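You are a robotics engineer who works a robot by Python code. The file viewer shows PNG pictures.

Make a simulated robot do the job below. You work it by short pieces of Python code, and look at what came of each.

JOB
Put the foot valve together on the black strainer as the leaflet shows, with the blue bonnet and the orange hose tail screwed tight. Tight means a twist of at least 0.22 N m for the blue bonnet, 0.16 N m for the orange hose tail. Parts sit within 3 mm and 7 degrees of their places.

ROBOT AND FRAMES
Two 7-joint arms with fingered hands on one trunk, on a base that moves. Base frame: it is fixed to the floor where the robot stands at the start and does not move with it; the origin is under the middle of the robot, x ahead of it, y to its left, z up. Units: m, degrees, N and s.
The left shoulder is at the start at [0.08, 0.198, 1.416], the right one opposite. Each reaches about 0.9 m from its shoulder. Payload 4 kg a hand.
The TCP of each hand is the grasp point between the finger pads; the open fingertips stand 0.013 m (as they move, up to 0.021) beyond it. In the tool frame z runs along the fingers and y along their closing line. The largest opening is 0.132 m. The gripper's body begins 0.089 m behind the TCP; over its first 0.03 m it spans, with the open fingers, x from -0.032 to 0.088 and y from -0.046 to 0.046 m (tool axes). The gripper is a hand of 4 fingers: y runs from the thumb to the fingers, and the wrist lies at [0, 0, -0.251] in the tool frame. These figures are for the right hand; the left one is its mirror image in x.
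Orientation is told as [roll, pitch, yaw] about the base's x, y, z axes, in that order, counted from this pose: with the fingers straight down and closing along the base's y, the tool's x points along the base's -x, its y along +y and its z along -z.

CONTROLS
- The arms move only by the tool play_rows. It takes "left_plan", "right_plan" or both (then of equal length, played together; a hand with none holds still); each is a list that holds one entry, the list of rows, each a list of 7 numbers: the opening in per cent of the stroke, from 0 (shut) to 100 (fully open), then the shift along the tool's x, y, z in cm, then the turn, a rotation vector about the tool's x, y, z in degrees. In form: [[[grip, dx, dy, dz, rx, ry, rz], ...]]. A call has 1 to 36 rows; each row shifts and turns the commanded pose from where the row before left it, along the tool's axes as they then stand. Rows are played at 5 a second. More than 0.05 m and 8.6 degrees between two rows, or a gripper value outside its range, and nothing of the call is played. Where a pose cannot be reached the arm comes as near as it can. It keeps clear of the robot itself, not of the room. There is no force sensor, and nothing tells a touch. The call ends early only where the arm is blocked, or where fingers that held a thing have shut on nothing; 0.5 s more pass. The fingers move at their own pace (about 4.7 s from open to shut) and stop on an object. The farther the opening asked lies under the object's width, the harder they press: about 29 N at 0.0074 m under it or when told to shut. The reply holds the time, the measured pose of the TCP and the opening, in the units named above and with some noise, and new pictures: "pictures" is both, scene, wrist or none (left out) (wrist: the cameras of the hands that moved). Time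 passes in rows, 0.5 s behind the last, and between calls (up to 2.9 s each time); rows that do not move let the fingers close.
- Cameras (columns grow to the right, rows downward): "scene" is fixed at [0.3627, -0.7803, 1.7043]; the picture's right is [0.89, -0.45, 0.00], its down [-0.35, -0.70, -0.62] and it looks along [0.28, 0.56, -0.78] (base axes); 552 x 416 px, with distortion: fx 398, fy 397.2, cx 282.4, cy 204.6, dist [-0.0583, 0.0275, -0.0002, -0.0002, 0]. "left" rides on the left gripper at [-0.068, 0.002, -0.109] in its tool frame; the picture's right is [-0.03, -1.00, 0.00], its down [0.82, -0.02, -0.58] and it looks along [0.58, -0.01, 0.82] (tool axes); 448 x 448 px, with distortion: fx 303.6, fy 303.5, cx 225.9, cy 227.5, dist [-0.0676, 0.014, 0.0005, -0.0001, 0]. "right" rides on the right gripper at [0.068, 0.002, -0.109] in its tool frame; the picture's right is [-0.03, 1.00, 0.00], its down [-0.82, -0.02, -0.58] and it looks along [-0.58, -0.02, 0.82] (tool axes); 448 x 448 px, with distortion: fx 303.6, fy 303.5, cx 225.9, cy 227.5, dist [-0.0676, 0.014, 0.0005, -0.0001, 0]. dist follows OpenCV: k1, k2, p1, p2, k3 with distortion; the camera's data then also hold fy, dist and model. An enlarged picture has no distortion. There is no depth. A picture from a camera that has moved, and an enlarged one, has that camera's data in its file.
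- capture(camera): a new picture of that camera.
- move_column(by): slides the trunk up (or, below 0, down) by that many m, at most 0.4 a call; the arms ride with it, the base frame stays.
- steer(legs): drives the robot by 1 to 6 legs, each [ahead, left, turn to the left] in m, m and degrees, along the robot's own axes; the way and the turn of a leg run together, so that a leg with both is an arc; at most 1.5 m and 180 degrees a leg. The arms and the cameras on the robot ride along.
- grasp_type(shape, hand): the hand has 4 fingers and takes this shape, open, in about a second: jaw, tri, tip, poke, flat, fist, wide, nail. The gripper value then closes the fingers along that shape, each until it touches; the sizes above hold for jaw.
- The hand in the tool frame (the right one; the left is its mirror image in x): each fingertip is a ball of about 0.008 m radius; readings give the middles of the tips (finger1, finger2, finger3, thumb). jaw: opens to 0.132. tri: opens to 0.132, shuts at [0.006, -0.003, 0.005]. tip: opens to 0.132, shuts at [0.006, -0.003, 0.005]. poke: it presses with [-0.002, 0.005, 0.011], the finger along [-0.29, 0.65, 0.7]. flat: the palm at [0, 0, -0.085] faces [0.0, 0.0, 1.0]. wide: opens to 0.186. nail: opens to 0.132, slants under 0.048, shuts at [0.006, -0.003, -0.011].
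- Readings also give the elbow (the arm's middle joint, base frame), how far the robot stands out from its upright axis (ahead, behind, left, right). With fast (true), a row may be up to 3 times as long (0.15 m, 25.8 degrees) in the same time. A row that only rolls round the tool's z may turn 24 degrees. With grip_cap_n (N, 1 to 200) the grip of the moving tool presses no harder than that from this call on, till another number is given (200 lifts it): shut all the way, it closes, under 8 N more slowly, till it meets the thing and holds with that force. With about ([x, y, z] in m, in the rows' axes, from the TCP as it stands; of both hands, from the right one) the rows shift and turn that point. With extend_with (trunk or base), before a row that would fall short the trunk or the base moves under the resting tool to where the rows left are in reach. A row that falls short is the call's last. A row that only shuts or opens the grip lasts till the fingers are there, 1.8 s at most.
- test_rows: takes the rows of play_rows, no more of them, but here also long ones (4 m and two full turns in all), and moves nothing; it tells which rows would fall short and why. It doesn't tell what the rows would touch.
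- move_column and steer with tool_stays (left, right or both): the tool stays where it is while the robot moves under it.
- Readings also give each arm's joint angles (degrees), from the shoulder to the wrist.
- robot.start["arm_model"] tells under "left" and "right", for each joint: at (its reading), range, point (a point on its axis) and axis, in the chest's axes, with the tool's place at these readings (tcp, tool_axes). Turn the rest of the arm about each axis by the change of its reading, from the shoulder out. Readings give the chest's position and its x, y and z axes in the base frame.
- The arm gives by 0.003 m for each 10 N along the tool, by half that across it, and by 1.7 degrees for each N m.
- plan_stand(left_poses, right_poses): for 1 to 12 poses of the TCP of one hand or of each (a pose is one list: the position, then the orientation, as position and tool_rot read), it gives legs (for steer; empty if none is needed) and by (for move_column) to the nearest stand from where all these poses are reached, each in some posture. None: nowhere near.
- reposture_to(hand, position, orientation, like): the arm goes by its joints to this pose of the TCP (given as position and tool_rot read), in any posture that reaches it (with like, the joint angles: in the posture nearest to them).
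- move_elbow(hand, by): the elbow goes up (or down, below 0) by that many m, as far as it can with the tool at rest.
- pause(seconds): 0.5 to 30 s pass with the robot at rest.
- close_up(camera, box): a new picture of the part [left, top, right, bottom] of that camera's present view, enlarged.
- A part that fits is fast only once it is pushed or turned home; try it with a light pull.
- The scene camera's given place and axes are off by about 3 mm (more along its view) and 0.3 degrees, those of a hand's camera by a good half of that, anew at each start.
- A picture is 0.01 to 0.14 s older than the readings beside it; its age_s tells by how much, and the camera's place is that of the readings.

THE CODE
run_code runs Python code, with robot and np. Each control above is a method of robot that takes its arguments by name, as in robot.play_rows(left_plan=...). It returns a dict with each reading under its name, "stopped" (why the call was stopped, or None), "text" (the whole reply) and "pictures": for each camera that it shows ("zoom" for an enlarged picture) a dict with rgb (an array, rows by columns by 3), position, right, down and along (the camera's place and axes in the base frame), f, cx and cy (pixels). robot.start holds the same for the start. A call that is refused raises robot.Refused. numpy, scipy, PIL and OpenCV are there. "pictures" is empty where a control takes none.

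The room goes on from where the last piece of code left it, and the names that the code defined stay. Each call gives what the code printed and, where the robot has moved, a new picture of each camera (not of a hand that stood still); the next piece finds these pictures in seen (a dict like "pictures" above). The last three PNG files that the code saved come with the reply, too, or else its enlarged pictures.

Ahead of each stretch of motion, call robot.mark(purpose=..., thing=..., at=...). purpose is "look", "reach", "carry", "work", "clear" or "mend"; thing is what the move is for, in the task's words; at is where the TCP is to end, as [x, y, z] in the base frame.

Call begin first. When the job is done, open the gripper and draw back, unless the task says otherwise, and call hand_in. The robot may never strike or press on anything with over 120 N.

Request:
begin()

```text
The code runs in /workdir/runs/start0.
clock: 0.0
left_position: [0.5, -0.0698, 0.9874]
left_tool_rot: [0.0, 0.0, 0.0]
left_finger_gap: 0.1318
left_shape: jaw
left_fingertips: [[-0.018, 0.0728, 0.0051], [0.0184, 0.0744, 0.0051], [0.0188, -0.0744, 0.005], [-0.0176, -0.0738, 0.0046]]
left_joint angles: [-32.6, 30.3, 0.9, 82.9, 117.1, 151.3, -120.3]
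left_elbow: [0.2544, 0.0867, 1.1455]
right_position: [0.2962, -0.3506, 0.9871]
right_tool_rot: [0.1, 0.0, 0.0]
right_finger_gap: 0.1319
right_shape: jaw
right_fingertips: [[0.0183, 0.0737, 0.0049], [-0.018, 0.0742, 0.0042], [-0.018, -0.0743, 0.0051], [0.0171, -0.0738, 0.0047]]
right_joint angles: [35.2, -40.1, 56.3, 99.7, 112.7, 156.4, -12.5]
right_elbow: [0.0561, -0.1817, 1.135]
trunk travel left (down, up): [-0.825, 0.015]
robot x, y, heading: [-0.0049, 0.0021, 0.2]
stands out: [0.594, 0.275, 0.29, 0.433]
chest position: [0.0024, -0.0007, 1.4176]
chest axes: [[1.0, 0.0, -0.0017], [0.0, 1.0, 0.001], [0.0017, -0.001, 1.0]]
at 0 s; pictures: scene, right, left
```

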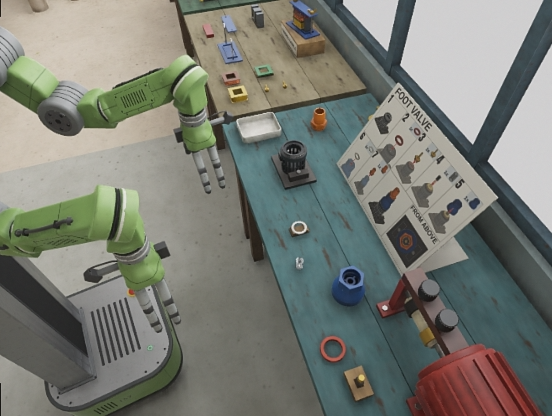

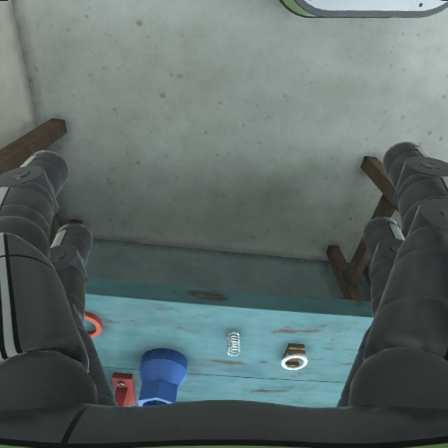

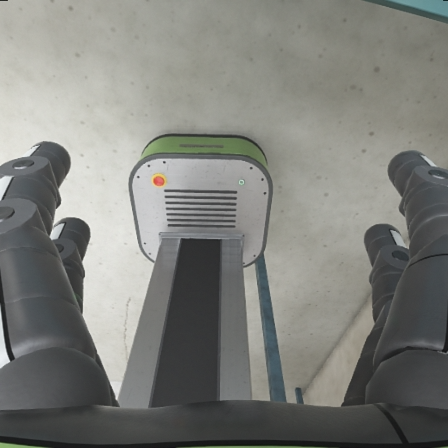

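```python
from PIL import Image
import json
print(robot.start.keys())
def cu(cam, box, name):
    r = robot.close_up(camera=cam, box=box)
    p = r['pictures']['zoom']
    Image.fromarray(np.asarray(p['rgb']).astype('uint8')).save(name)
    return p
p=cu('scene',[330,75,500,285],'a.png')
print({k:v for k,v in p.items() if k!='rgb'}, p['rgb'].shape)
p=cu('scene',[350,85,440,175],'b.png')
p=cu('scene',[400,135,490,225],'c.png')
```

```text
dict_keys(['stopped', 'text', 'clock', 'left_position', 'left_tool_rot', 'left_finger_gap', 'left_shape', 'left_fingertips', 'left_joint angles', 'left_elbow', 'right_position', 'right_tool_rot', 'right_finger_gap', 'right_shape', 'right_fingertips', 'right_joint angles', 'right_elbow', 'trunk travel left (down, up)', 'robot x, y, heading', 'stands out', 'chest position', 'chest axes', 'pictures', 'arm_model'])
{'position': array([ 0.3627, -0.7803,  1.7043]), 'right': array([ 0.894 , -0.4482,  0.    ]), 'down': array([-0.3505, -0.6992, -0.6231]), 'along': array([ 0.2792,  0.557 , -0.7822]), 'f': 774.4, 'cx': 13.5, 'cy': 257.5, 'age_s': 0.085} (417, 552, 3)
at 0 s; pictures: a.png, b.png, c.png
```

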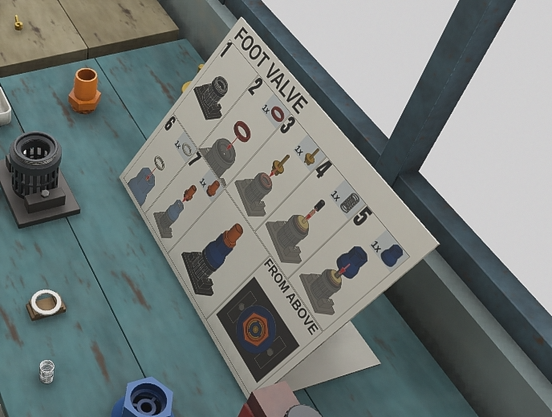

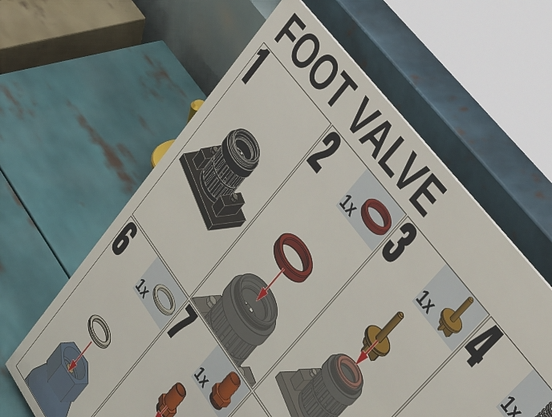

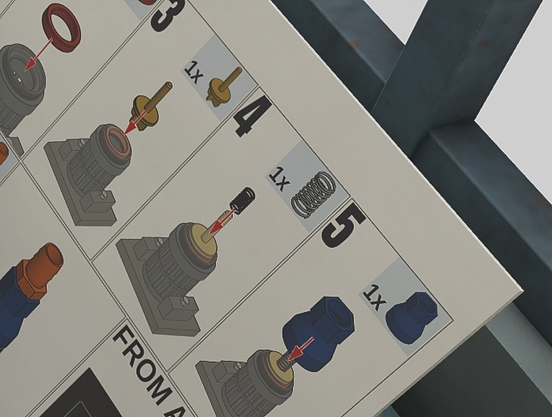

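```python
import cv2
S=robot.start['pictures']['scene']
print({k:v for k,v in S.items() if k!='rgb'})
def ray(p,u,v):
    if 'dist' in p and p['dist'] is not None:
        K=np.array([[p['f'],0,p['cx']],[0,p.get('fy',p['f']),p['cy']],[0,0,1]])
        x,y=cv2.undistortPoints(np.array([[[u,v]]],float),K,np.array(p['dist'],float))[0,0]
    else:
        x=(u-p['cx'])/p['f']; y=(v-p['cy'])/p['f']
    d=np.array(p['along'])+x*np.array(p['right'])+y*np.array(p['down'])
    return np.array(p['position']),d/np.linalg.norm(d)
def proj(p,X):
    X=np.atleast_2d(X)-np.array(p['position'])
    z=X@np.array(p['along']); x=X@np.array(p['right'])/z; y=X@np.array(p['down'])/z
    if 'dist' in p and p['dist'] is not None:
        k1,k2,p1,p2,k3=p['dist']; r2=x*x+y*y; s=1+k1*r2+k2*r2*r2+k3*r2**3
        x,y=x*s+2*p1*x*y+p2*(r2+2*x*x), y*s+p1*(r2+2*y*y)+2*p2*x*y
    return np.c_[p['cx']+p['f']*x,p['cy']+p.get('fy',p['f'])*y]
def atz(p,u,v,z):
    o,d=ray(p,u,v); return o+d*(z-o[2])/d[2]
def tri(*obs):
    A=np.zeros((3,3));b=np.zeros(3)
    rs=[ray(*o) for o in obs]
    for o,d in rs:
        M=np.eye(3)-np.outer(d,d);A+=M;b+=M@o
    X=np.linalg.solve(A,b)
    return X,[round(float(np.linalg.norm(np.cross(X-o,d))),4) for o,d in rs]
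def zoom(cam,box):
    return robot.close_up(camera=cam, box=[int(round(b)) for b in box])['pictures']['zoom']
def save(img,name):
    if isinstance(img,dict): img=img['rgb']
    Image.fromarray(np.asarray(img).astype('uint8')).save(name)
p=zoom('scene',[330,75,500,285])
cs=[(241,17),(439,244),(250,397),(120,179)]
def nrm(p,d):
    d=np.array(d); return [d@S['right']/(d@S['along']), d@S['down']/(d@S['along'])]
src=np.array([nrm(p,ray(p,*c)[1]) for c in cs],np.float32)
W,H=1600,1130
Hm=cv2.getPerspectiveTransform(np.array([[0,0],[W,0],[W,H],[0,H]],np.float32),src)
uu,vv=np.meshgrid(np.arange(W),np.arange(H))
q=cv2.perspectiveTransform(np.dstack([uu,vv]).astype(np.float32).reshape(-1,1,2),Hm).reshape(-1,2)
D=np.array(S['along'])+q[:,:1]*np.array(S['right'])+q[:,1:]*np.array(S['down'])+np.array(S['position'])
out=np.zeros((H,W,3),np.uint8)
for x0 in [325,405]:
  for y0 in [75,130,180,220]:
    z=zoom('scene',[x0,y0,x0+92,y0+69])
    m=proj(z,D).reshape(H,W,2).astype(np.float32)
    im=cv2.remap(np.asarray(z['rgb']),m[...,0],m[...,1],cv2.INTER_CUBIC)
    ok=(m[...,0]>2)&(m[...,0]<z['rgb'].shape[1]-3)&(m[...,1]>2)&(m[...,1]<z['rgb'].shape[0]-3)
    out[ok]=im[ok]
save(out,'a.png')
```

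```text
{'position': array([ 0.3627, -0.7803,  1.7043]), 'right': array([ 0.894 , -0.4482,  0.    ]), 'down': array([-0.3505, -0.6992, -0.6231]), 'along': array([ 0.2792,  0.557 , -0.7822]), 'f': 398.0, 'cx': 282.4, 'cy': 204.6, 'fy': 397.2, 'dist': array([-0.0583,  0.0275, -0.0002, -0.0002,  0.    ]), 'model': 'radial', 'age_s': 0.085}
at 0 s; pictures: a.png
```

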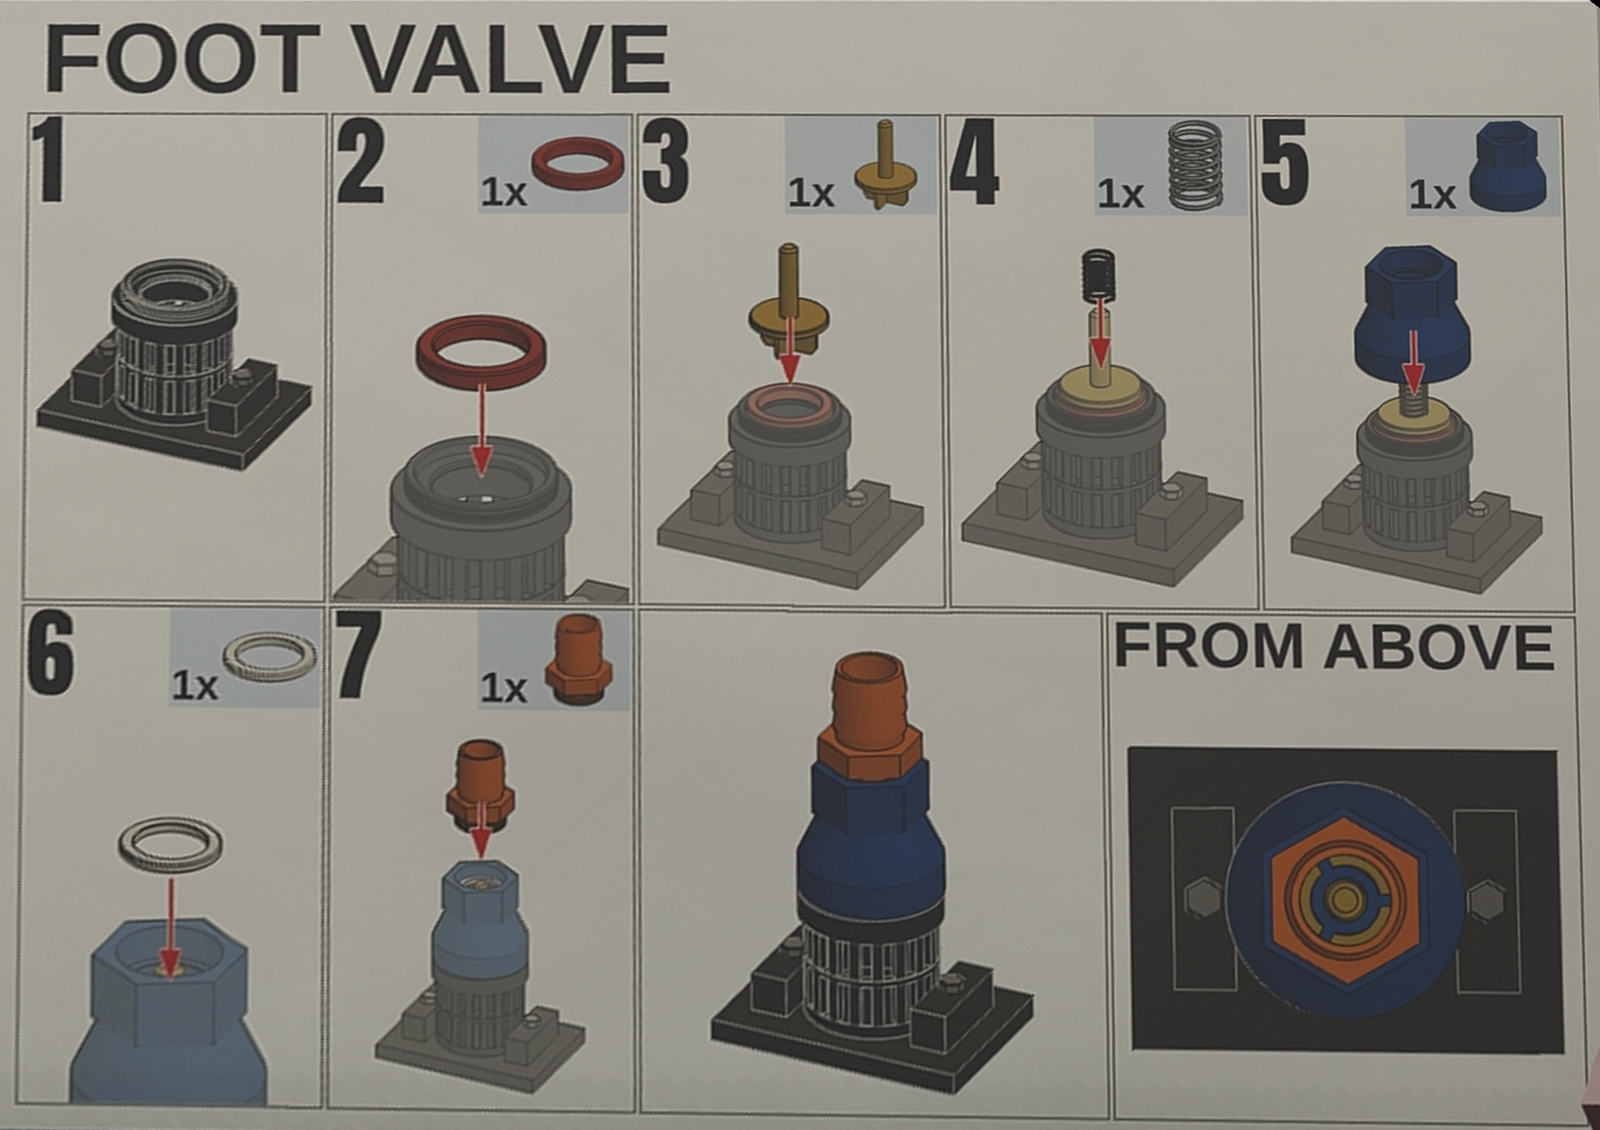

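```python
Z={}
def zc(cam,u,v,w=None):
    if cam=='scene':
        w=w or 92; h=w*0.75
        u=min(max(u,w/2),552-w/2); v=min(max(v,h/2),416-h/2)
    else:
        w=w or 75; h=w
        u=min(max(u,w/2),448-w/2); v=min(max(v,h/2),448-h/2)
    return zoom(cam,[u-w/2,v-h/2,u+w/2,v+h/2])
for n,(u,v) in dict(strainer=(293,163),tail=(318,118),washer=(299,245),bonnet=(348,285),ring=(333,349),poppet=(359,381)).items():
    Z[n]=zc('scene',u,v)
def up(p,s=2):
    a=np.asarray(p['rgb'] if isinstance(p,dict) else p)
    return cv2.resize(a,None,fx=s,fy=s,interpolation=cv2.INTER_CUBIC)
save(np.hstack([up(Z['strainer'])[:,200:950],up(Z['tail'])[:,200:950]]),'a.png')
save(np.hstack([up(Z['washer'])[:,200:950],up(Z['bonnet'])[:,200:950]]),'b.png')
save(np.hstack([up(Z['ring'])[:,200:950],up(Z['poppet'])[:,200:950]]),'c.png')
print(Z['ring']['f'],Z['ring']['rgb'].shape)
```

```text
2299.7 (417, 552, 3)
at 0 s; pictures: a.png, b.png, c.png
```

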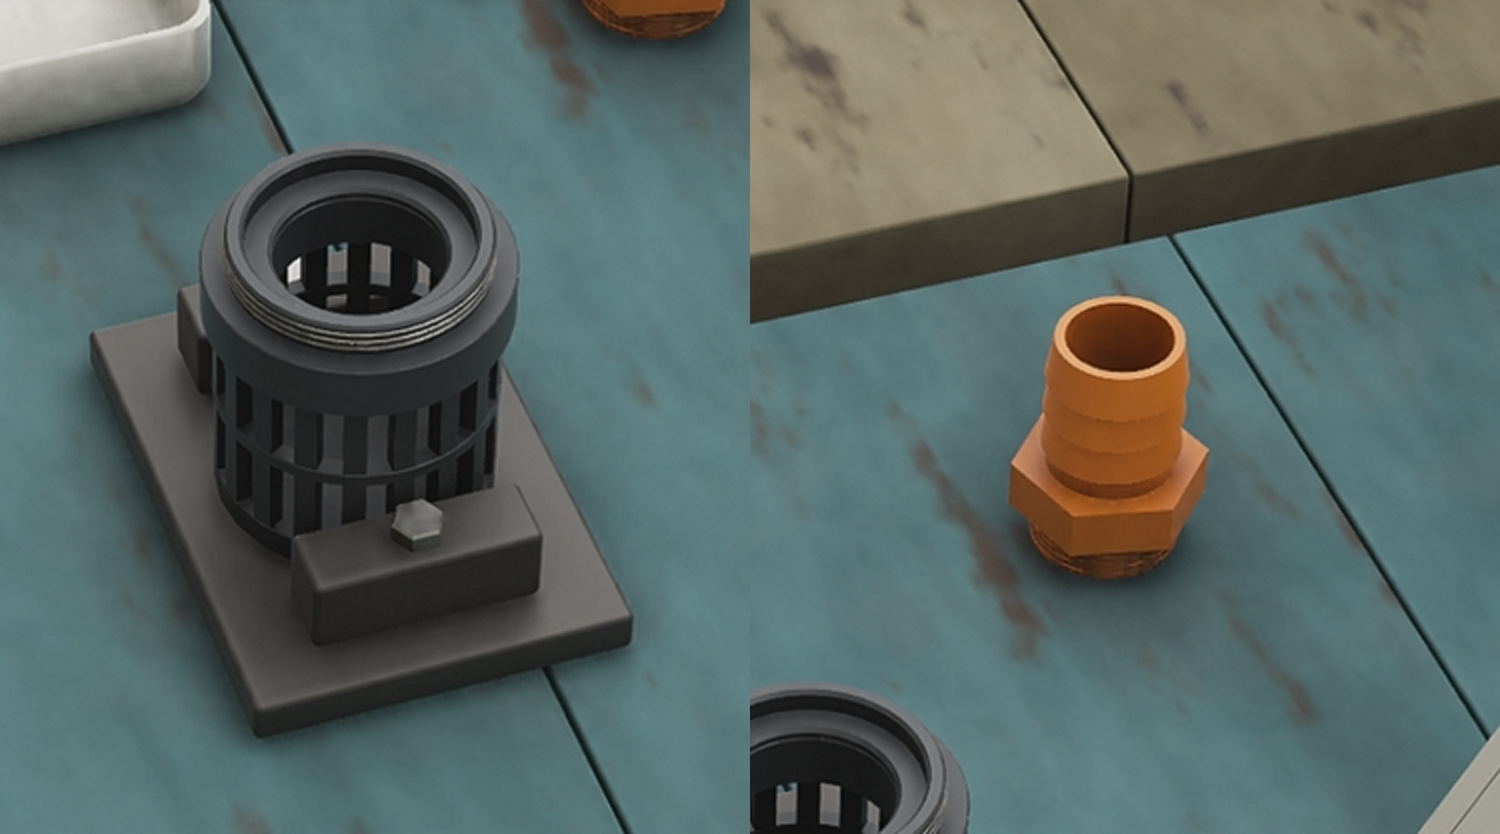

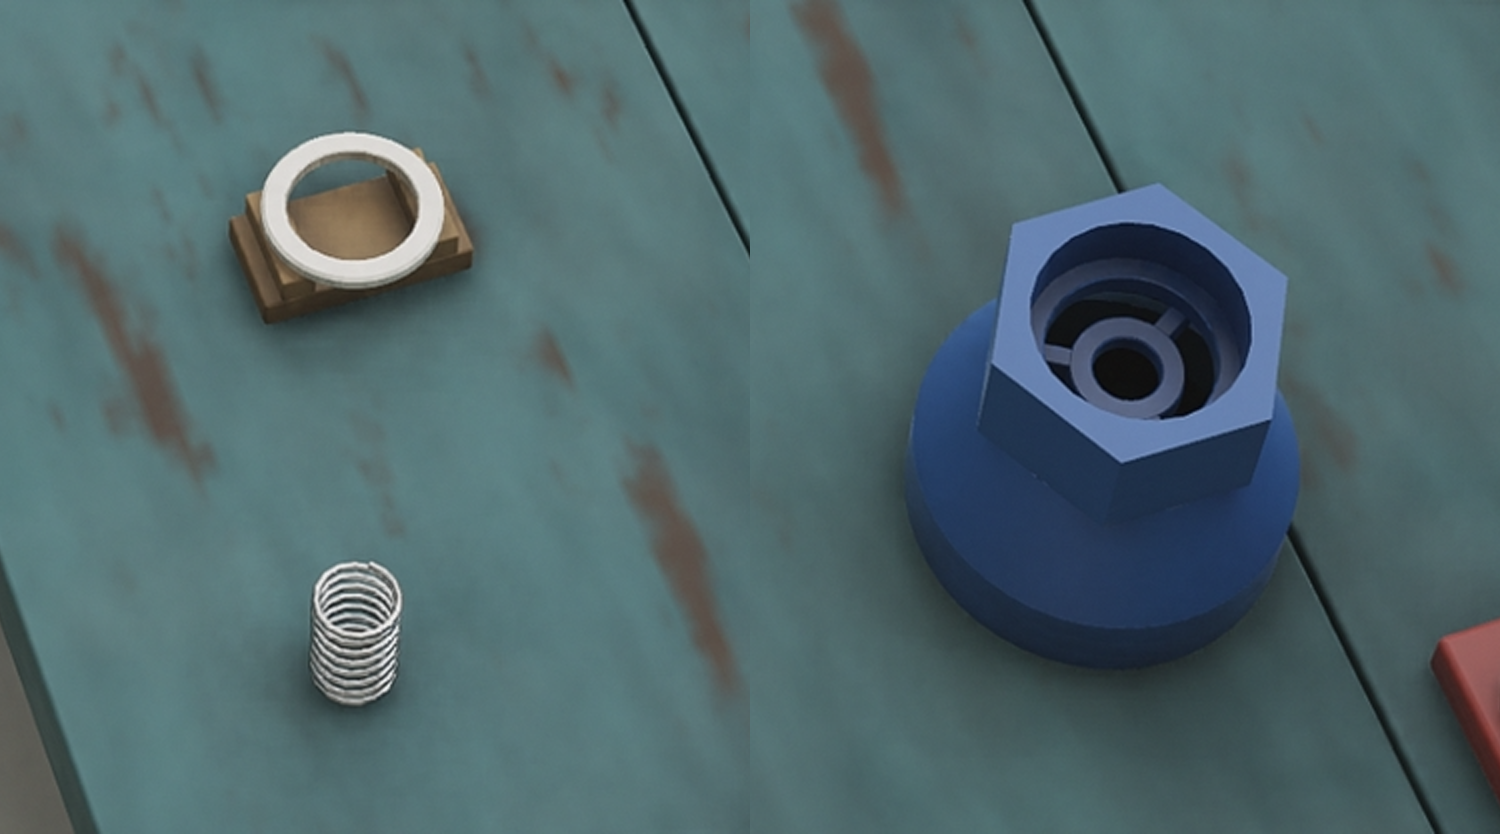

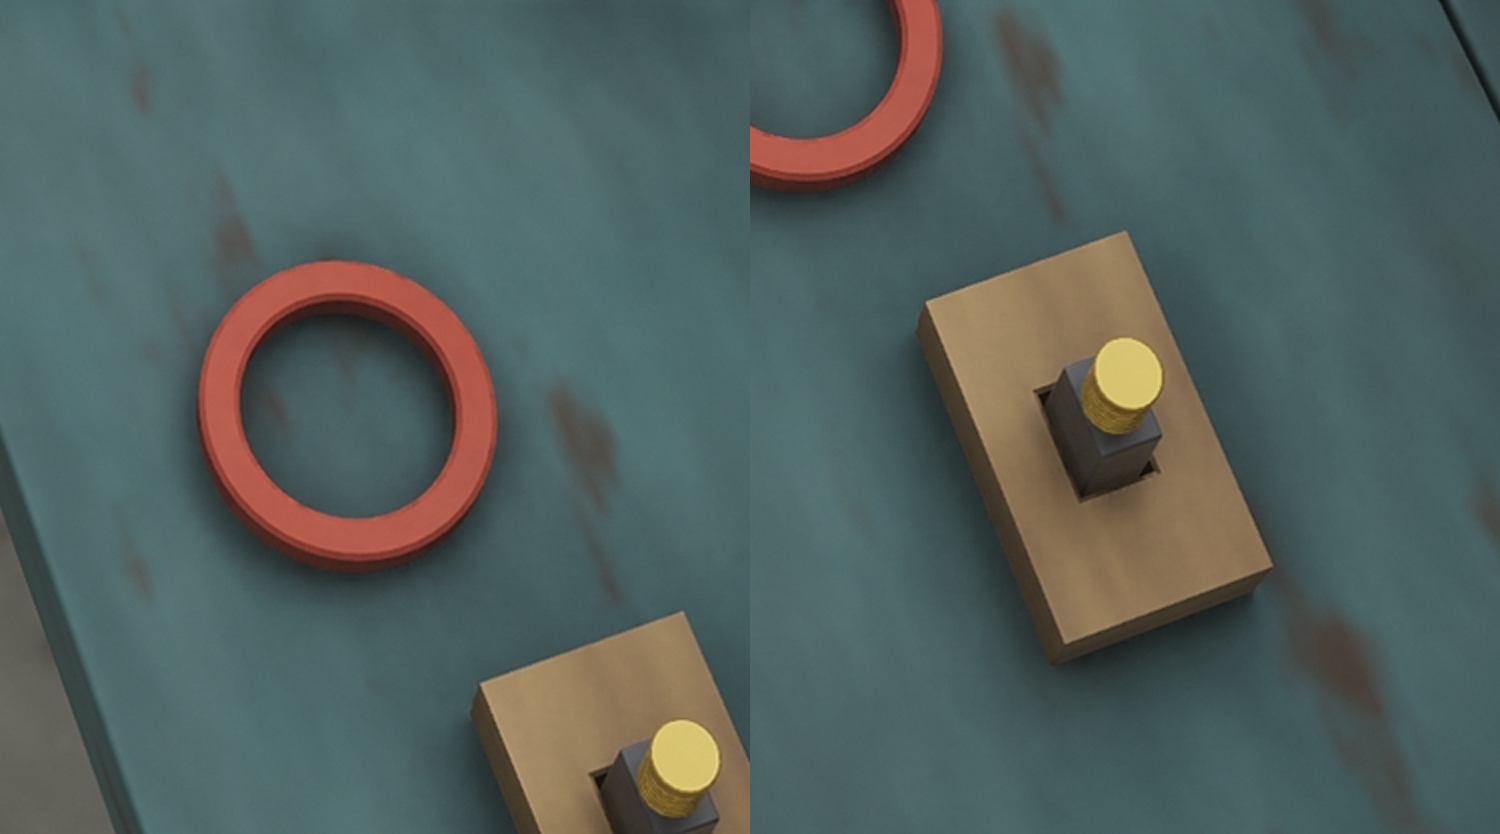

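```python
Z['pop']=zc('scene',378,108)
save(up(Z['pop']),'a.png')
save(up(zoom('scene',[170,0,390,165])),'b.png')
save(up(zoom('right',[70,280,380,448])),'c.png')
print(json.dumps(robot.start['arm_model'],default=lambda x:np.asarray(x).tolist()))
```

```text
{"left": {"at": [-32.58, 30.31, 0.92, 82.86, 117.1, 151.29, -120.31], "range": [[-107.0, 107.0], [-66.0, 124.0], [-26.0, 95.0], [2.0, 147.0], [-164.0, 164.0], [-164.0, 164.0], [-172.0, 172.0]], "point": [[0.0775, 0.1991, 0.0971], [0.0777, 0.199, -0.0029], [0.1493, 0.1532, -0.1478], [0.2488, 0.0896, -0.2724], [0.3363, 0.0336, -0.2653], [0.4958, -0.0683, -0.1802], [0.4959, -0.0684, -0.2502]], "axis": [[-0.0017, 0.001, 1.0], [-0.5385, -0.8426, 0.0], [-0.5385, -0.8426, 0.0], [-0.5385, -0.8426, 0.0], [-0.7685, 0.4912, -0.41], [-0.4383, 0.7482, 0.498], [-0.0023, 0.0015, 1.0]], "slides": [false, false, false, false, false, false, false], "tcp": [0.4964, -0.0686, -0.4315], "tool_axes": [[-1.0, -0.0002, -0.0023], [-0.0002, 1.0, -0.0015], [0.0023, -0.0015, -1.0]]}, "right": {"at": [35.2, -40.06, 56.34, 99.71, 112.68, 156.44, -12.54], "range": [[-107.0, 107.0], [-66.0, 124.0], [-26.0, 95.0], [2.0, 147.0], [-164.0, 164.0], [-164.0, 164.0], [-172.0, 172.0]], "point": [[0.0775, -0.196, 0.0975], [0.0777, -0.1961, -0.0025], [-0.0105, -0.1339, -0.1313], [0.0565, -0.1811, -0.2822], [0.1411, -0.2408, -0.2716], [0.2934, -0.3482, -0.1804], [0.2936, -0.3483, -0.2504]], "axis": [[0.0017, -0.001, -1.0], [-0.5764, -0.8171, -0.0001], [-0.5764, -0.8171, -0.0001], [-0.5764, -0.8171, -0.0001], [0.7338, -0.5177, 0.4398], [0.8467, -0.1887, -0.4976], [0.0028, -0.0011, -1.0]], "slides": [false, false, false, false, false, false, false], "tcp": [0.2941, -0.3485, -0.4317], "tool_axes": [[-1.0, 0.0001, -0.0028], [0.0001, 1.0, -0.0011], [0.0028, -0.0011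, -1.0]]}}
at 0 s; pictures: a.png, b.png, c.png
```

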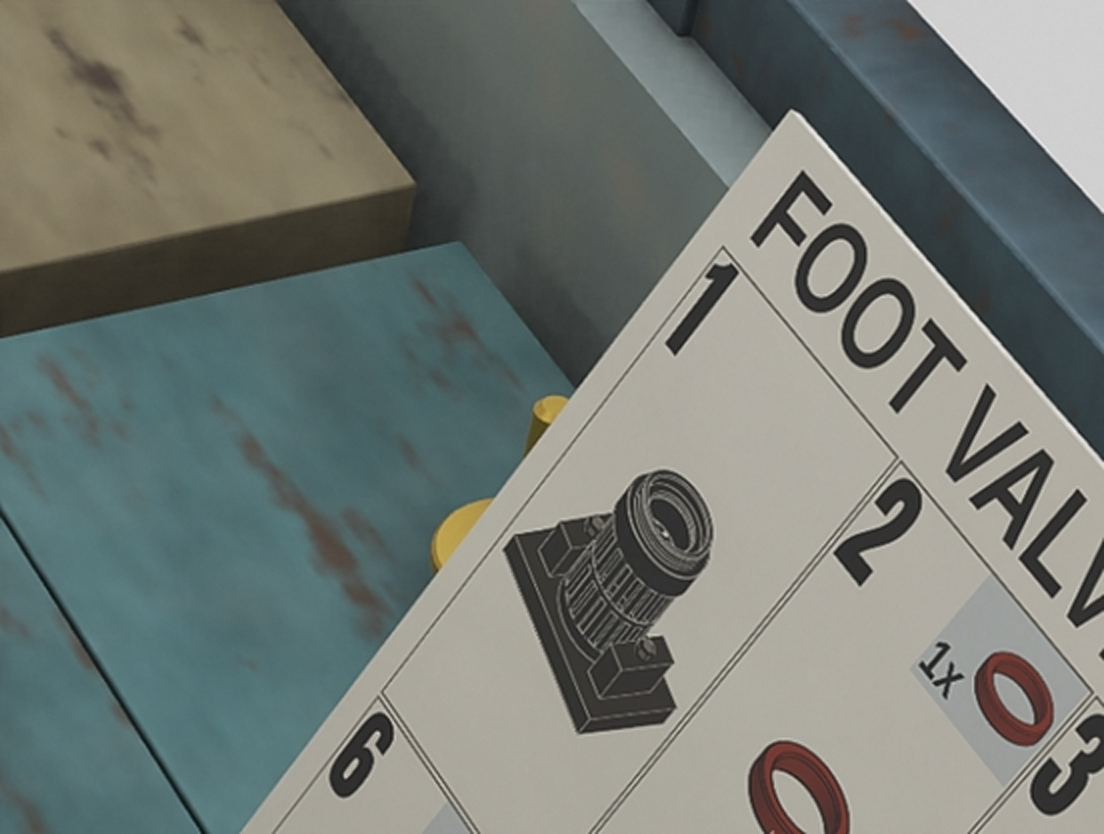

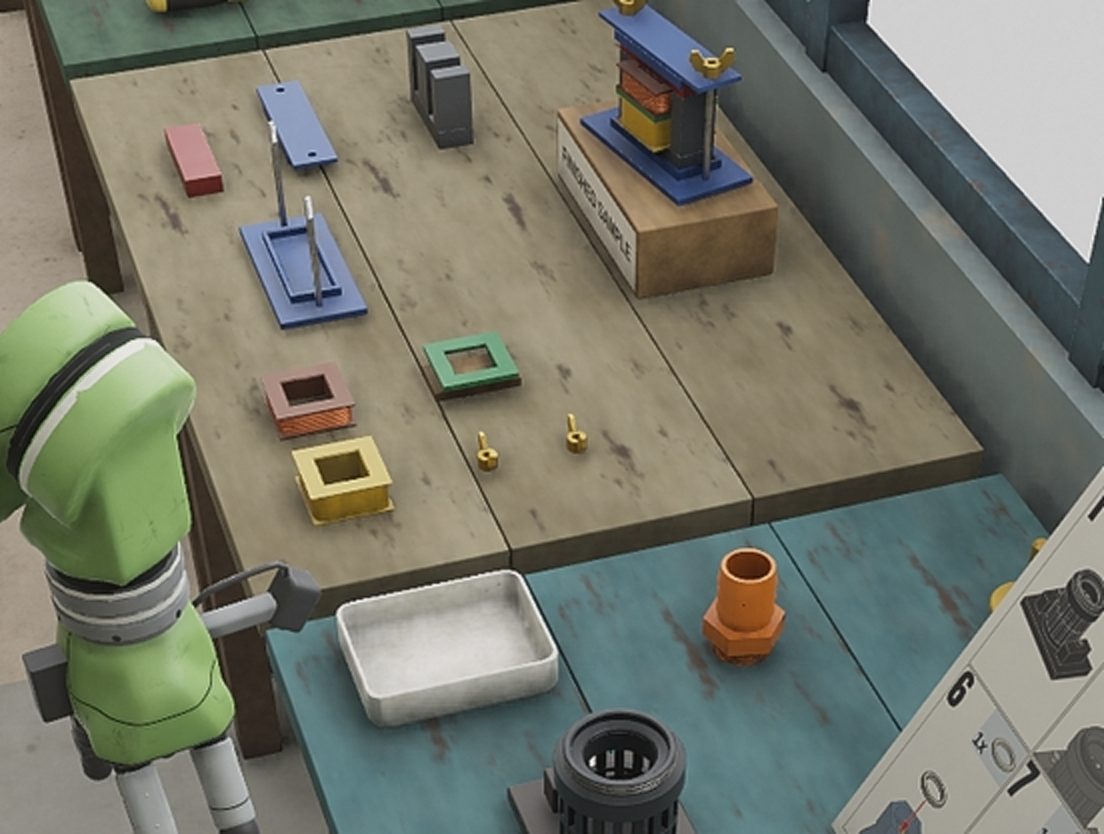

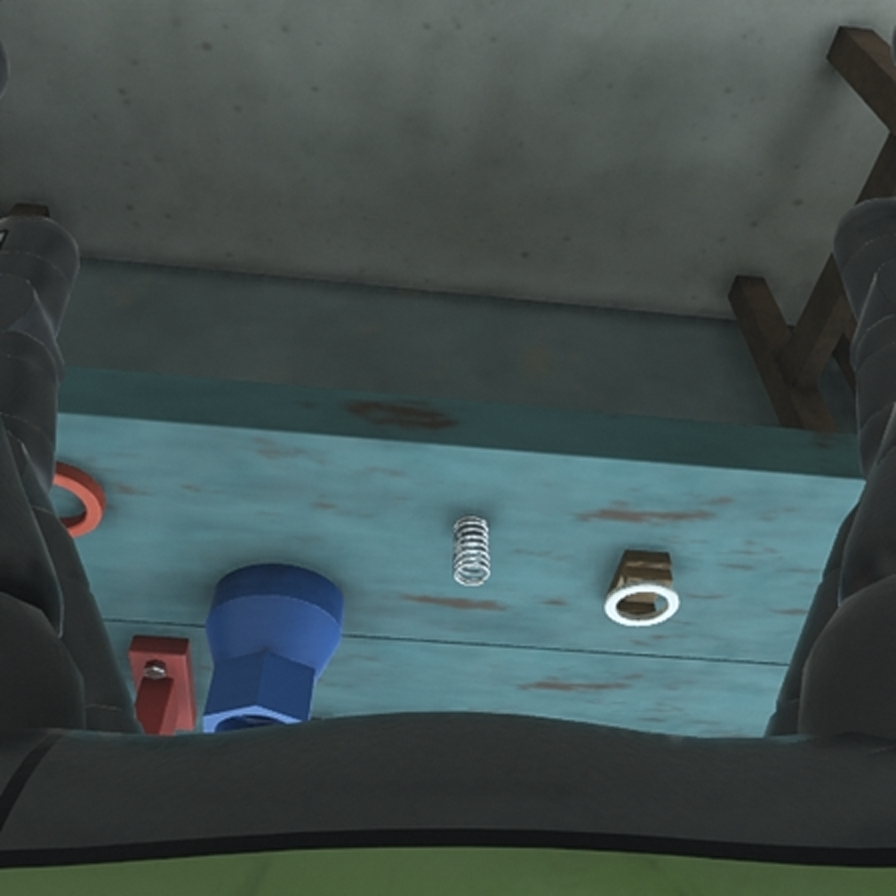

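```python
R0={}
R0['washer']=zc('right',294,357); R0['spring']=zc('right',233,344); R0['bonnet']=zc('right',163,378)
save(np.hstack([up(R0['washer']),up(R0['spring'])]),'a.png'); save(up(R0['bonnet']),'b.png')
print(R0['washer']['rgb'].shape)
```

```text
(448, 448, 3)
at 0 s; pictures: a.png, b.png
```

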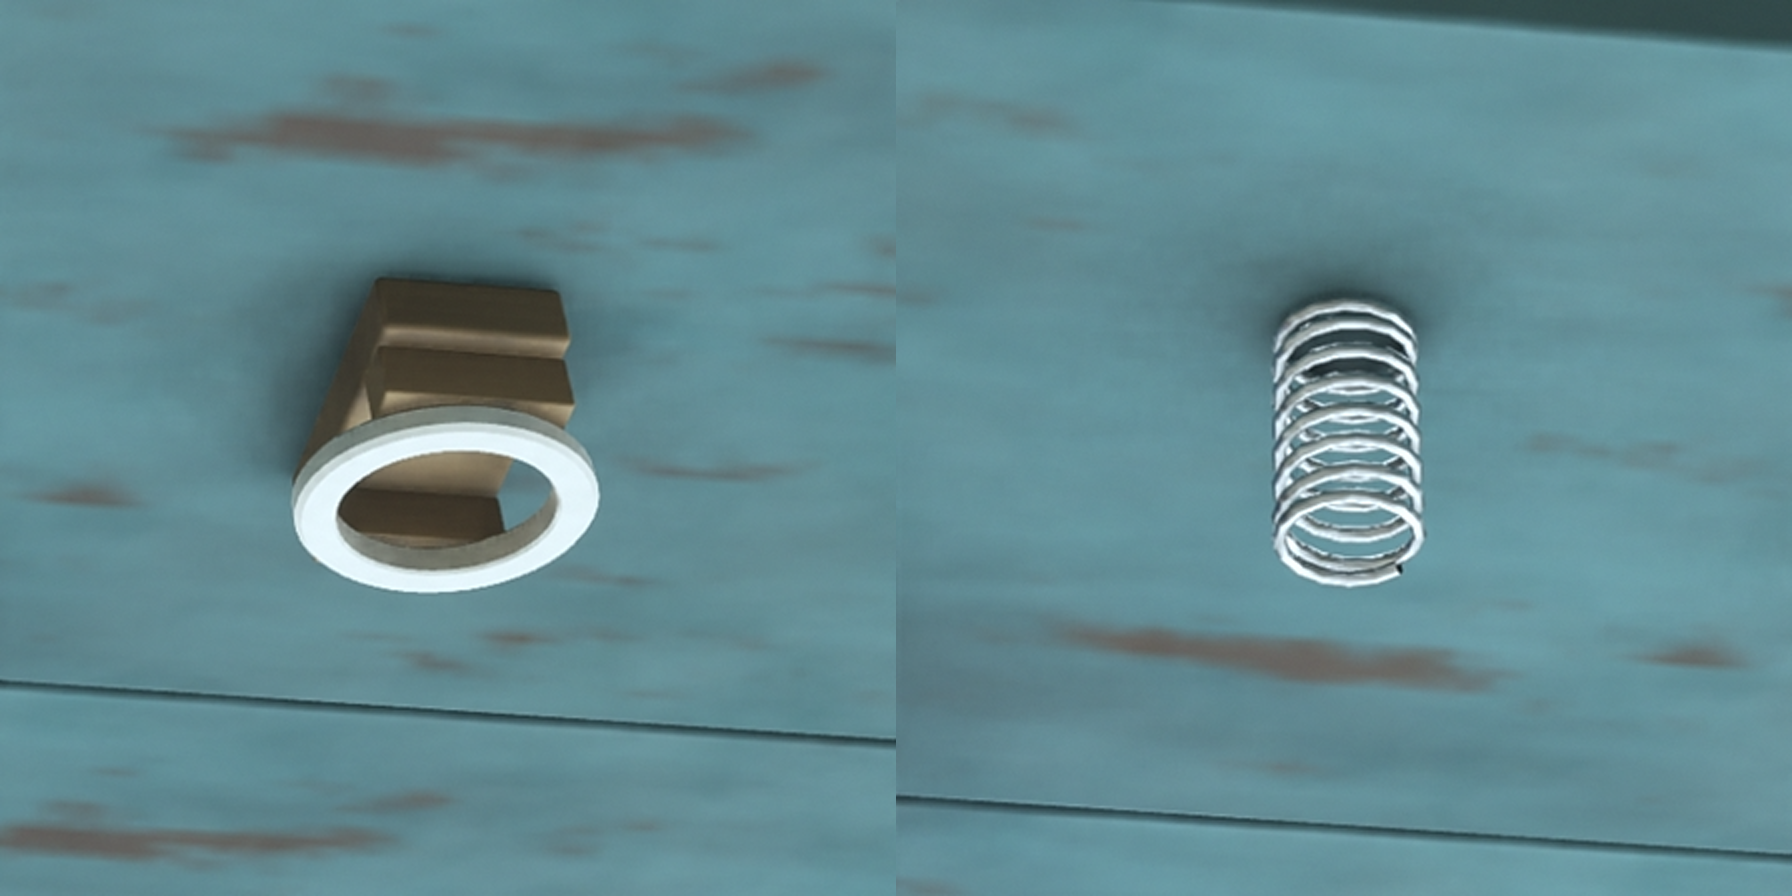

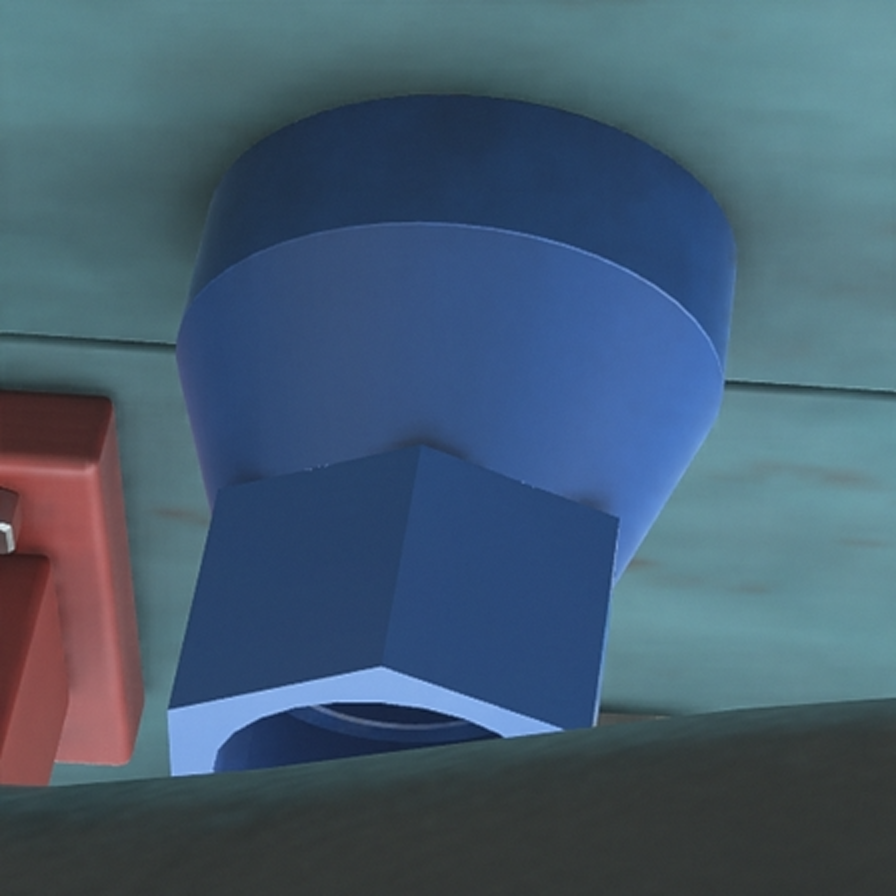

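```python
np.set_printoptions(precision=4,suppress=True,linewidth=150)
L=lambda u,v:((u+200)/2-.25,v/2-.25)
Rr=lambda u,v:((u-750+200)/2-.25,v/2-.25)
h=lambda u,v:(u/2-.25,v/2-.25)
print('washer top',tri((Z['washer'],*L(352,206)),(R0['washer'],*h(446,508))))
print('spring top',tri((Z['washer'],*L(357,598)),(R0['spring'],*h(1349-896,540))))
print('spring bot',tri((Z['washer'],*L(353,668)),(R0['spring'],*h(1346-896,345))))
print('stand corner bottom',tri((Z['washer'],*L(266,323)),(R0['washer'],*h(378,278))))
print('hex top -x',tri((Z['bonnet'],*Rr(993,363)),(R0['bonnet'],*h(381,666))))
print('hex bot -x',tri((Z['bonnet'],*Rr(979,428)),(R0['bonnet'],*h(421,445))))
print('hex top -y',tri((Z['bonnet'],*Rr(1122,462)),(R0['bonnet'],*h(168,711))))
print('hex bot -y',tri((Z['bonnet'],*Rr(1106,524)),(R0['bonnet'],*h(217,489))))
```

```text
washer top (array([ 0.6772, -0.2526,  0.836 ]), [0.0011, 0.0011])
spring top (array([ 0.6267, -0.3481,  0.8471]), [0.0011, 0.0011])
spring bot (array([ 0.6267, -0.3482,  0.8188]), [0.0007, 0.0007])
stand corner bottom (array([ 0.6512, -0.2613,  0.8179]), [0.0011, 0.0011])
hex top -x (array([ 0.6677, -0.4584,  0.8919]), [0.0013, 0.0013])
hex bot -x (array([ 0.6681, -0.4584,  0.8637]), [0.0015, 0.0015])
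hex top -y (array([ 0.6785, -0.4874,  0.892 ]), [0.0014, 0.0014])
hex bot -y (array([ 0.6792, -0.4874,  0.8637]), [0.0019, 0.0019])
at 0 s; pictures: none, as the robot has not moved
```

```python
from scipy.optimize import least_squares
ZT=0.818
def circ(p,pts,z):
    P=np.array([atz(p,u,v,z)[:2] for u,v in pts])
    A=np.c_[2*P,np.ones(len(P))]; s=np.linalg.lstsq(A,(P**2).sum(1),rcond=None)[0]
    r=np.sqrt(s[2]+s[0]**2+s[1]**2)
    return np.r_[s[:2],z],round(2*r,4),np.round(np.abs(np.linalg.norm(P-s[:2],axis=1)-r).max(),4)
hx=[atz(Z['bonnet'],*Rr(*q),0.892) for q in [(993,363),(1122,462),(1271,419),(1288,278),(1160,183),(1014,223)]]
hx=np.array(hx);print(hx,hx.mean(0),np.linalg.norm(hx-hx.mean(0),axis=1),np.degrees(np.arctan2(*(hx-hx.mean(0))[:,1::-1].T)))
print('bonnet bore',circ(Z['bonnet'],[Rr(*q) for q in [(1031,315),(1135,223),(1252,328),(1150,420)]],0.892))
print('bonnet bottom',circ(Z['bonnet'],[Rr(*q) for q in [(906,500),(960,607),(1110,670),(1240,615)]],ZT))
print('ring out',circ(Z['ring'],[L(*q) for q in [(199,400),(338,260),(497,418),(355,561)]],ZT+.007))
print('ring in',circ(Z['ring'],[L(*q) for q in [(240,402),(338,299),(455,415),(355,518)]],ZT+.007))
print('washer',circ(Z['washer'],[L(*q) for q in [(261,206),(352,131),(445,208),(352,283)]],0.836),circ(Z['washer'],[L(*q) for q in [(286,206),(352,152),(419,208),(352,260)]],0.836))
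print('spring',circ(Z['washer'],[L(*q) for q in [(312,598),(357,561),(403,598),(357,640)]],0.847))
for z in [0.89,0.90,0.91,0.92]:
    print('strainer top',circ(Z['strainer'],[L(*q) for q in [(224,238),(360,143),(496,238),(360,331)]],z))
print('strainer bot',circ(Z['strainer'],[L(*q) for q in [(217,490),(245,535),(290,558),(497,480)]],ZT+.012))
pl=[atz(Z['strainer'],*L(*q),ZT) for q in [(90,362),(256,739),(633,643)]];print(pl,(pl[0]+pl[2])/2)
print('tail bottom',circ(Z['tail'],[Rr(*q) for q in [(1029,530),(1055,567),(1105,580),(1150,568),(1173,540)]],ZT))
for z in [0.87,0.88,0.89]:
    print('tail top',circ(Z['tail'],[Rr(*q) for q in [(1054,335),(1120,295),(1187,338),(1120,379)]],z))
for z in [0.87,0.88,0.89]:
    print('pop top',atz(Z['pop'],*h(552,406),z))
for z in [0.83,0.835,0.84]:
    print('pop disc',circ(Z['pop'],[h(*q) for q in [(490,499),(450,514),(433,540),(442,566)]],z))
p=zoom('scene',[330,75,500,285])
b0=atz(p,120,179,ZT);b1=atz(p,250,397,ZT);print('leaflet bottom',b0,b1,atz(p,380,364,ZT))
e=(b1-b0)/np.linalg.norm(b1-b0)
for c,b in [((241,17),b0),((439,244),b1)]:
    o,d=ray(p,*c); t=((b-o)@e)/(d@e); print(o+t*d)
print('bench corner',atz(Z['pop'],*h(458,241),ZT), atz(S,224,124,ZT),atz(S,318,415,ZT))
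```

```text
[[ 0.6684 -0.4572  0.892 ]
 [ 0.6793 -0.4861  0.892 ]
 [ 0.7097 -0.4913  0.892 ]
 [ 0.7297 -0.4674  0.892 ]
 [ 0.7189 -0.4383  0.892 ]
 [ 0.6883 -0.433   0.892 ]] [ 0.6991 -0.4622  0.892 ] [0.031  0.031  0.031  0.0311 0.0311 0.0312] [ 170.8192 -129.5443  -69.8391   -9.559    50.304   110.2709]
bonnet bore (array([ 0.6991, -0.4623,  0.892 ]), np.float64(0.0427), np.float64(0.0))
bonnet bottom (array([ 0.6984, -0.4627,  0.818 ]), np.float64(0.0765), np.float64(0.0001))
ring out (array([ 0.594 , -0.5676,  0.825 ]), np.float64(0.0563), np.float64(0.0))
ring in (array([ 0.594 , -0.5674,  0.825 ]), np.float64(0.0408), np.float64(0.0001))
washer (array([ 0.6777, -0.2514,  0.836 ]), np.float64(0.0416), np.float64(0.0001)) (array([ 0.6777, -0.2512,  0.836 ]), np.float64(0.0298), np.float64(0.0001))
spring (array([ 0.6271, -0.3474,  0.847 ]), np.float64(0.019), np.float64(0.0))
strainer top (array([ 0.7799, -0.0224,  0.89  ]), np.float64(0.0677), np.float64(0.0))
strainer top (array([ 0.7748, -0.0317,  0.9   ]), np.float64(0.0669), np.float64(0.0))
strainer top (array([ 0.7697, -0.041 ,  0.91  ]), np.float64(0.0661), np.float64(0.0))
strainer top (array([ 0.7646, -0.0503,  0.92  ]), np.float64(0.0652), np.float64(0.0))
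strainer bot (array([ 0.7699, -0.0417,  0.83  ]), np.float64(0.0731), np.float64(0.0006))
[array([0.7304, 0.0338, 0.818 ]), array([ 0.7103, -0.1033,  0.818 ]), array([ 0.8095, -0.1175,  0.818 ])] [ 0.77   -0.0419  0.818 ]
tail bottom (array([0.937 , 0.0961, 0.818 ]), np.float64(0.0408), np.float64(0.0002))
tail top (array([0.9489, 0.1134, 0.87  ]), np.float64(0.0368), np.float64(0.0))
tail top (array([0.9419, 0.1027, 0.88  ]), np.float64(0.0363), np.float64(0.0))
tail top (array([0.9348, 0.092 , 0.89  ]), np.float64(0.0359), np.float64(0.0))
pop top [1.1375 0.0458 0.87  ]
pop top [1.1282 0.0359 0.88  ]
pop top [1.1189 0.026  0.89  ]
pop disc (array([1.1264, 0.0358, 0.83  ]), np.float64(0.0462), np.float64(0.0002))
pop disc (array([1.1221, 0.0311, 0.835 ]), np.float64(0.0459), np.float64(0.0002))
pop disc (array([1.1177, 0.0264, 0.84  ]), np.float64(0.0456), np.float64(0.0002))
leaflet bottom [ 0.9022 -0.0823  0.818 ] [ 0.8473 -0.4888  0.818 ] [ 1.0307 -0.5263  0.818 ]
[ 1.0495 -0.1022  1.083 ]
[ 1.0106 -0.5109  1.0607]
bench corner [1.2073 0.1781 0.818 ] [0.6588 0.2548 0.818 ] [ 0.4991 -0.6691  0.818 ]
at 0 s; pictures: 026_zoom.png
```

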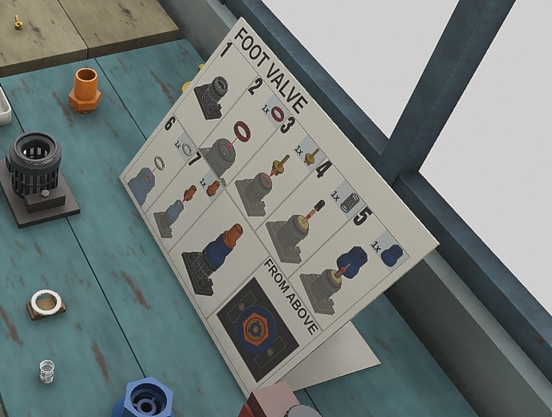

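```python
SL=robot.start['pictures']['left'];SR=robot.start['pictures']['right']
save(up(S,3),'a.png'); save(np.hstack([up(SL),up(SR)]),'b.png')
Z['legs']=zoom('scene',[200,150,340,290]);save(up(Z['legs']),'c.png')
```

```text
at 0 s; pictures: a.png, b.png, c.png
```

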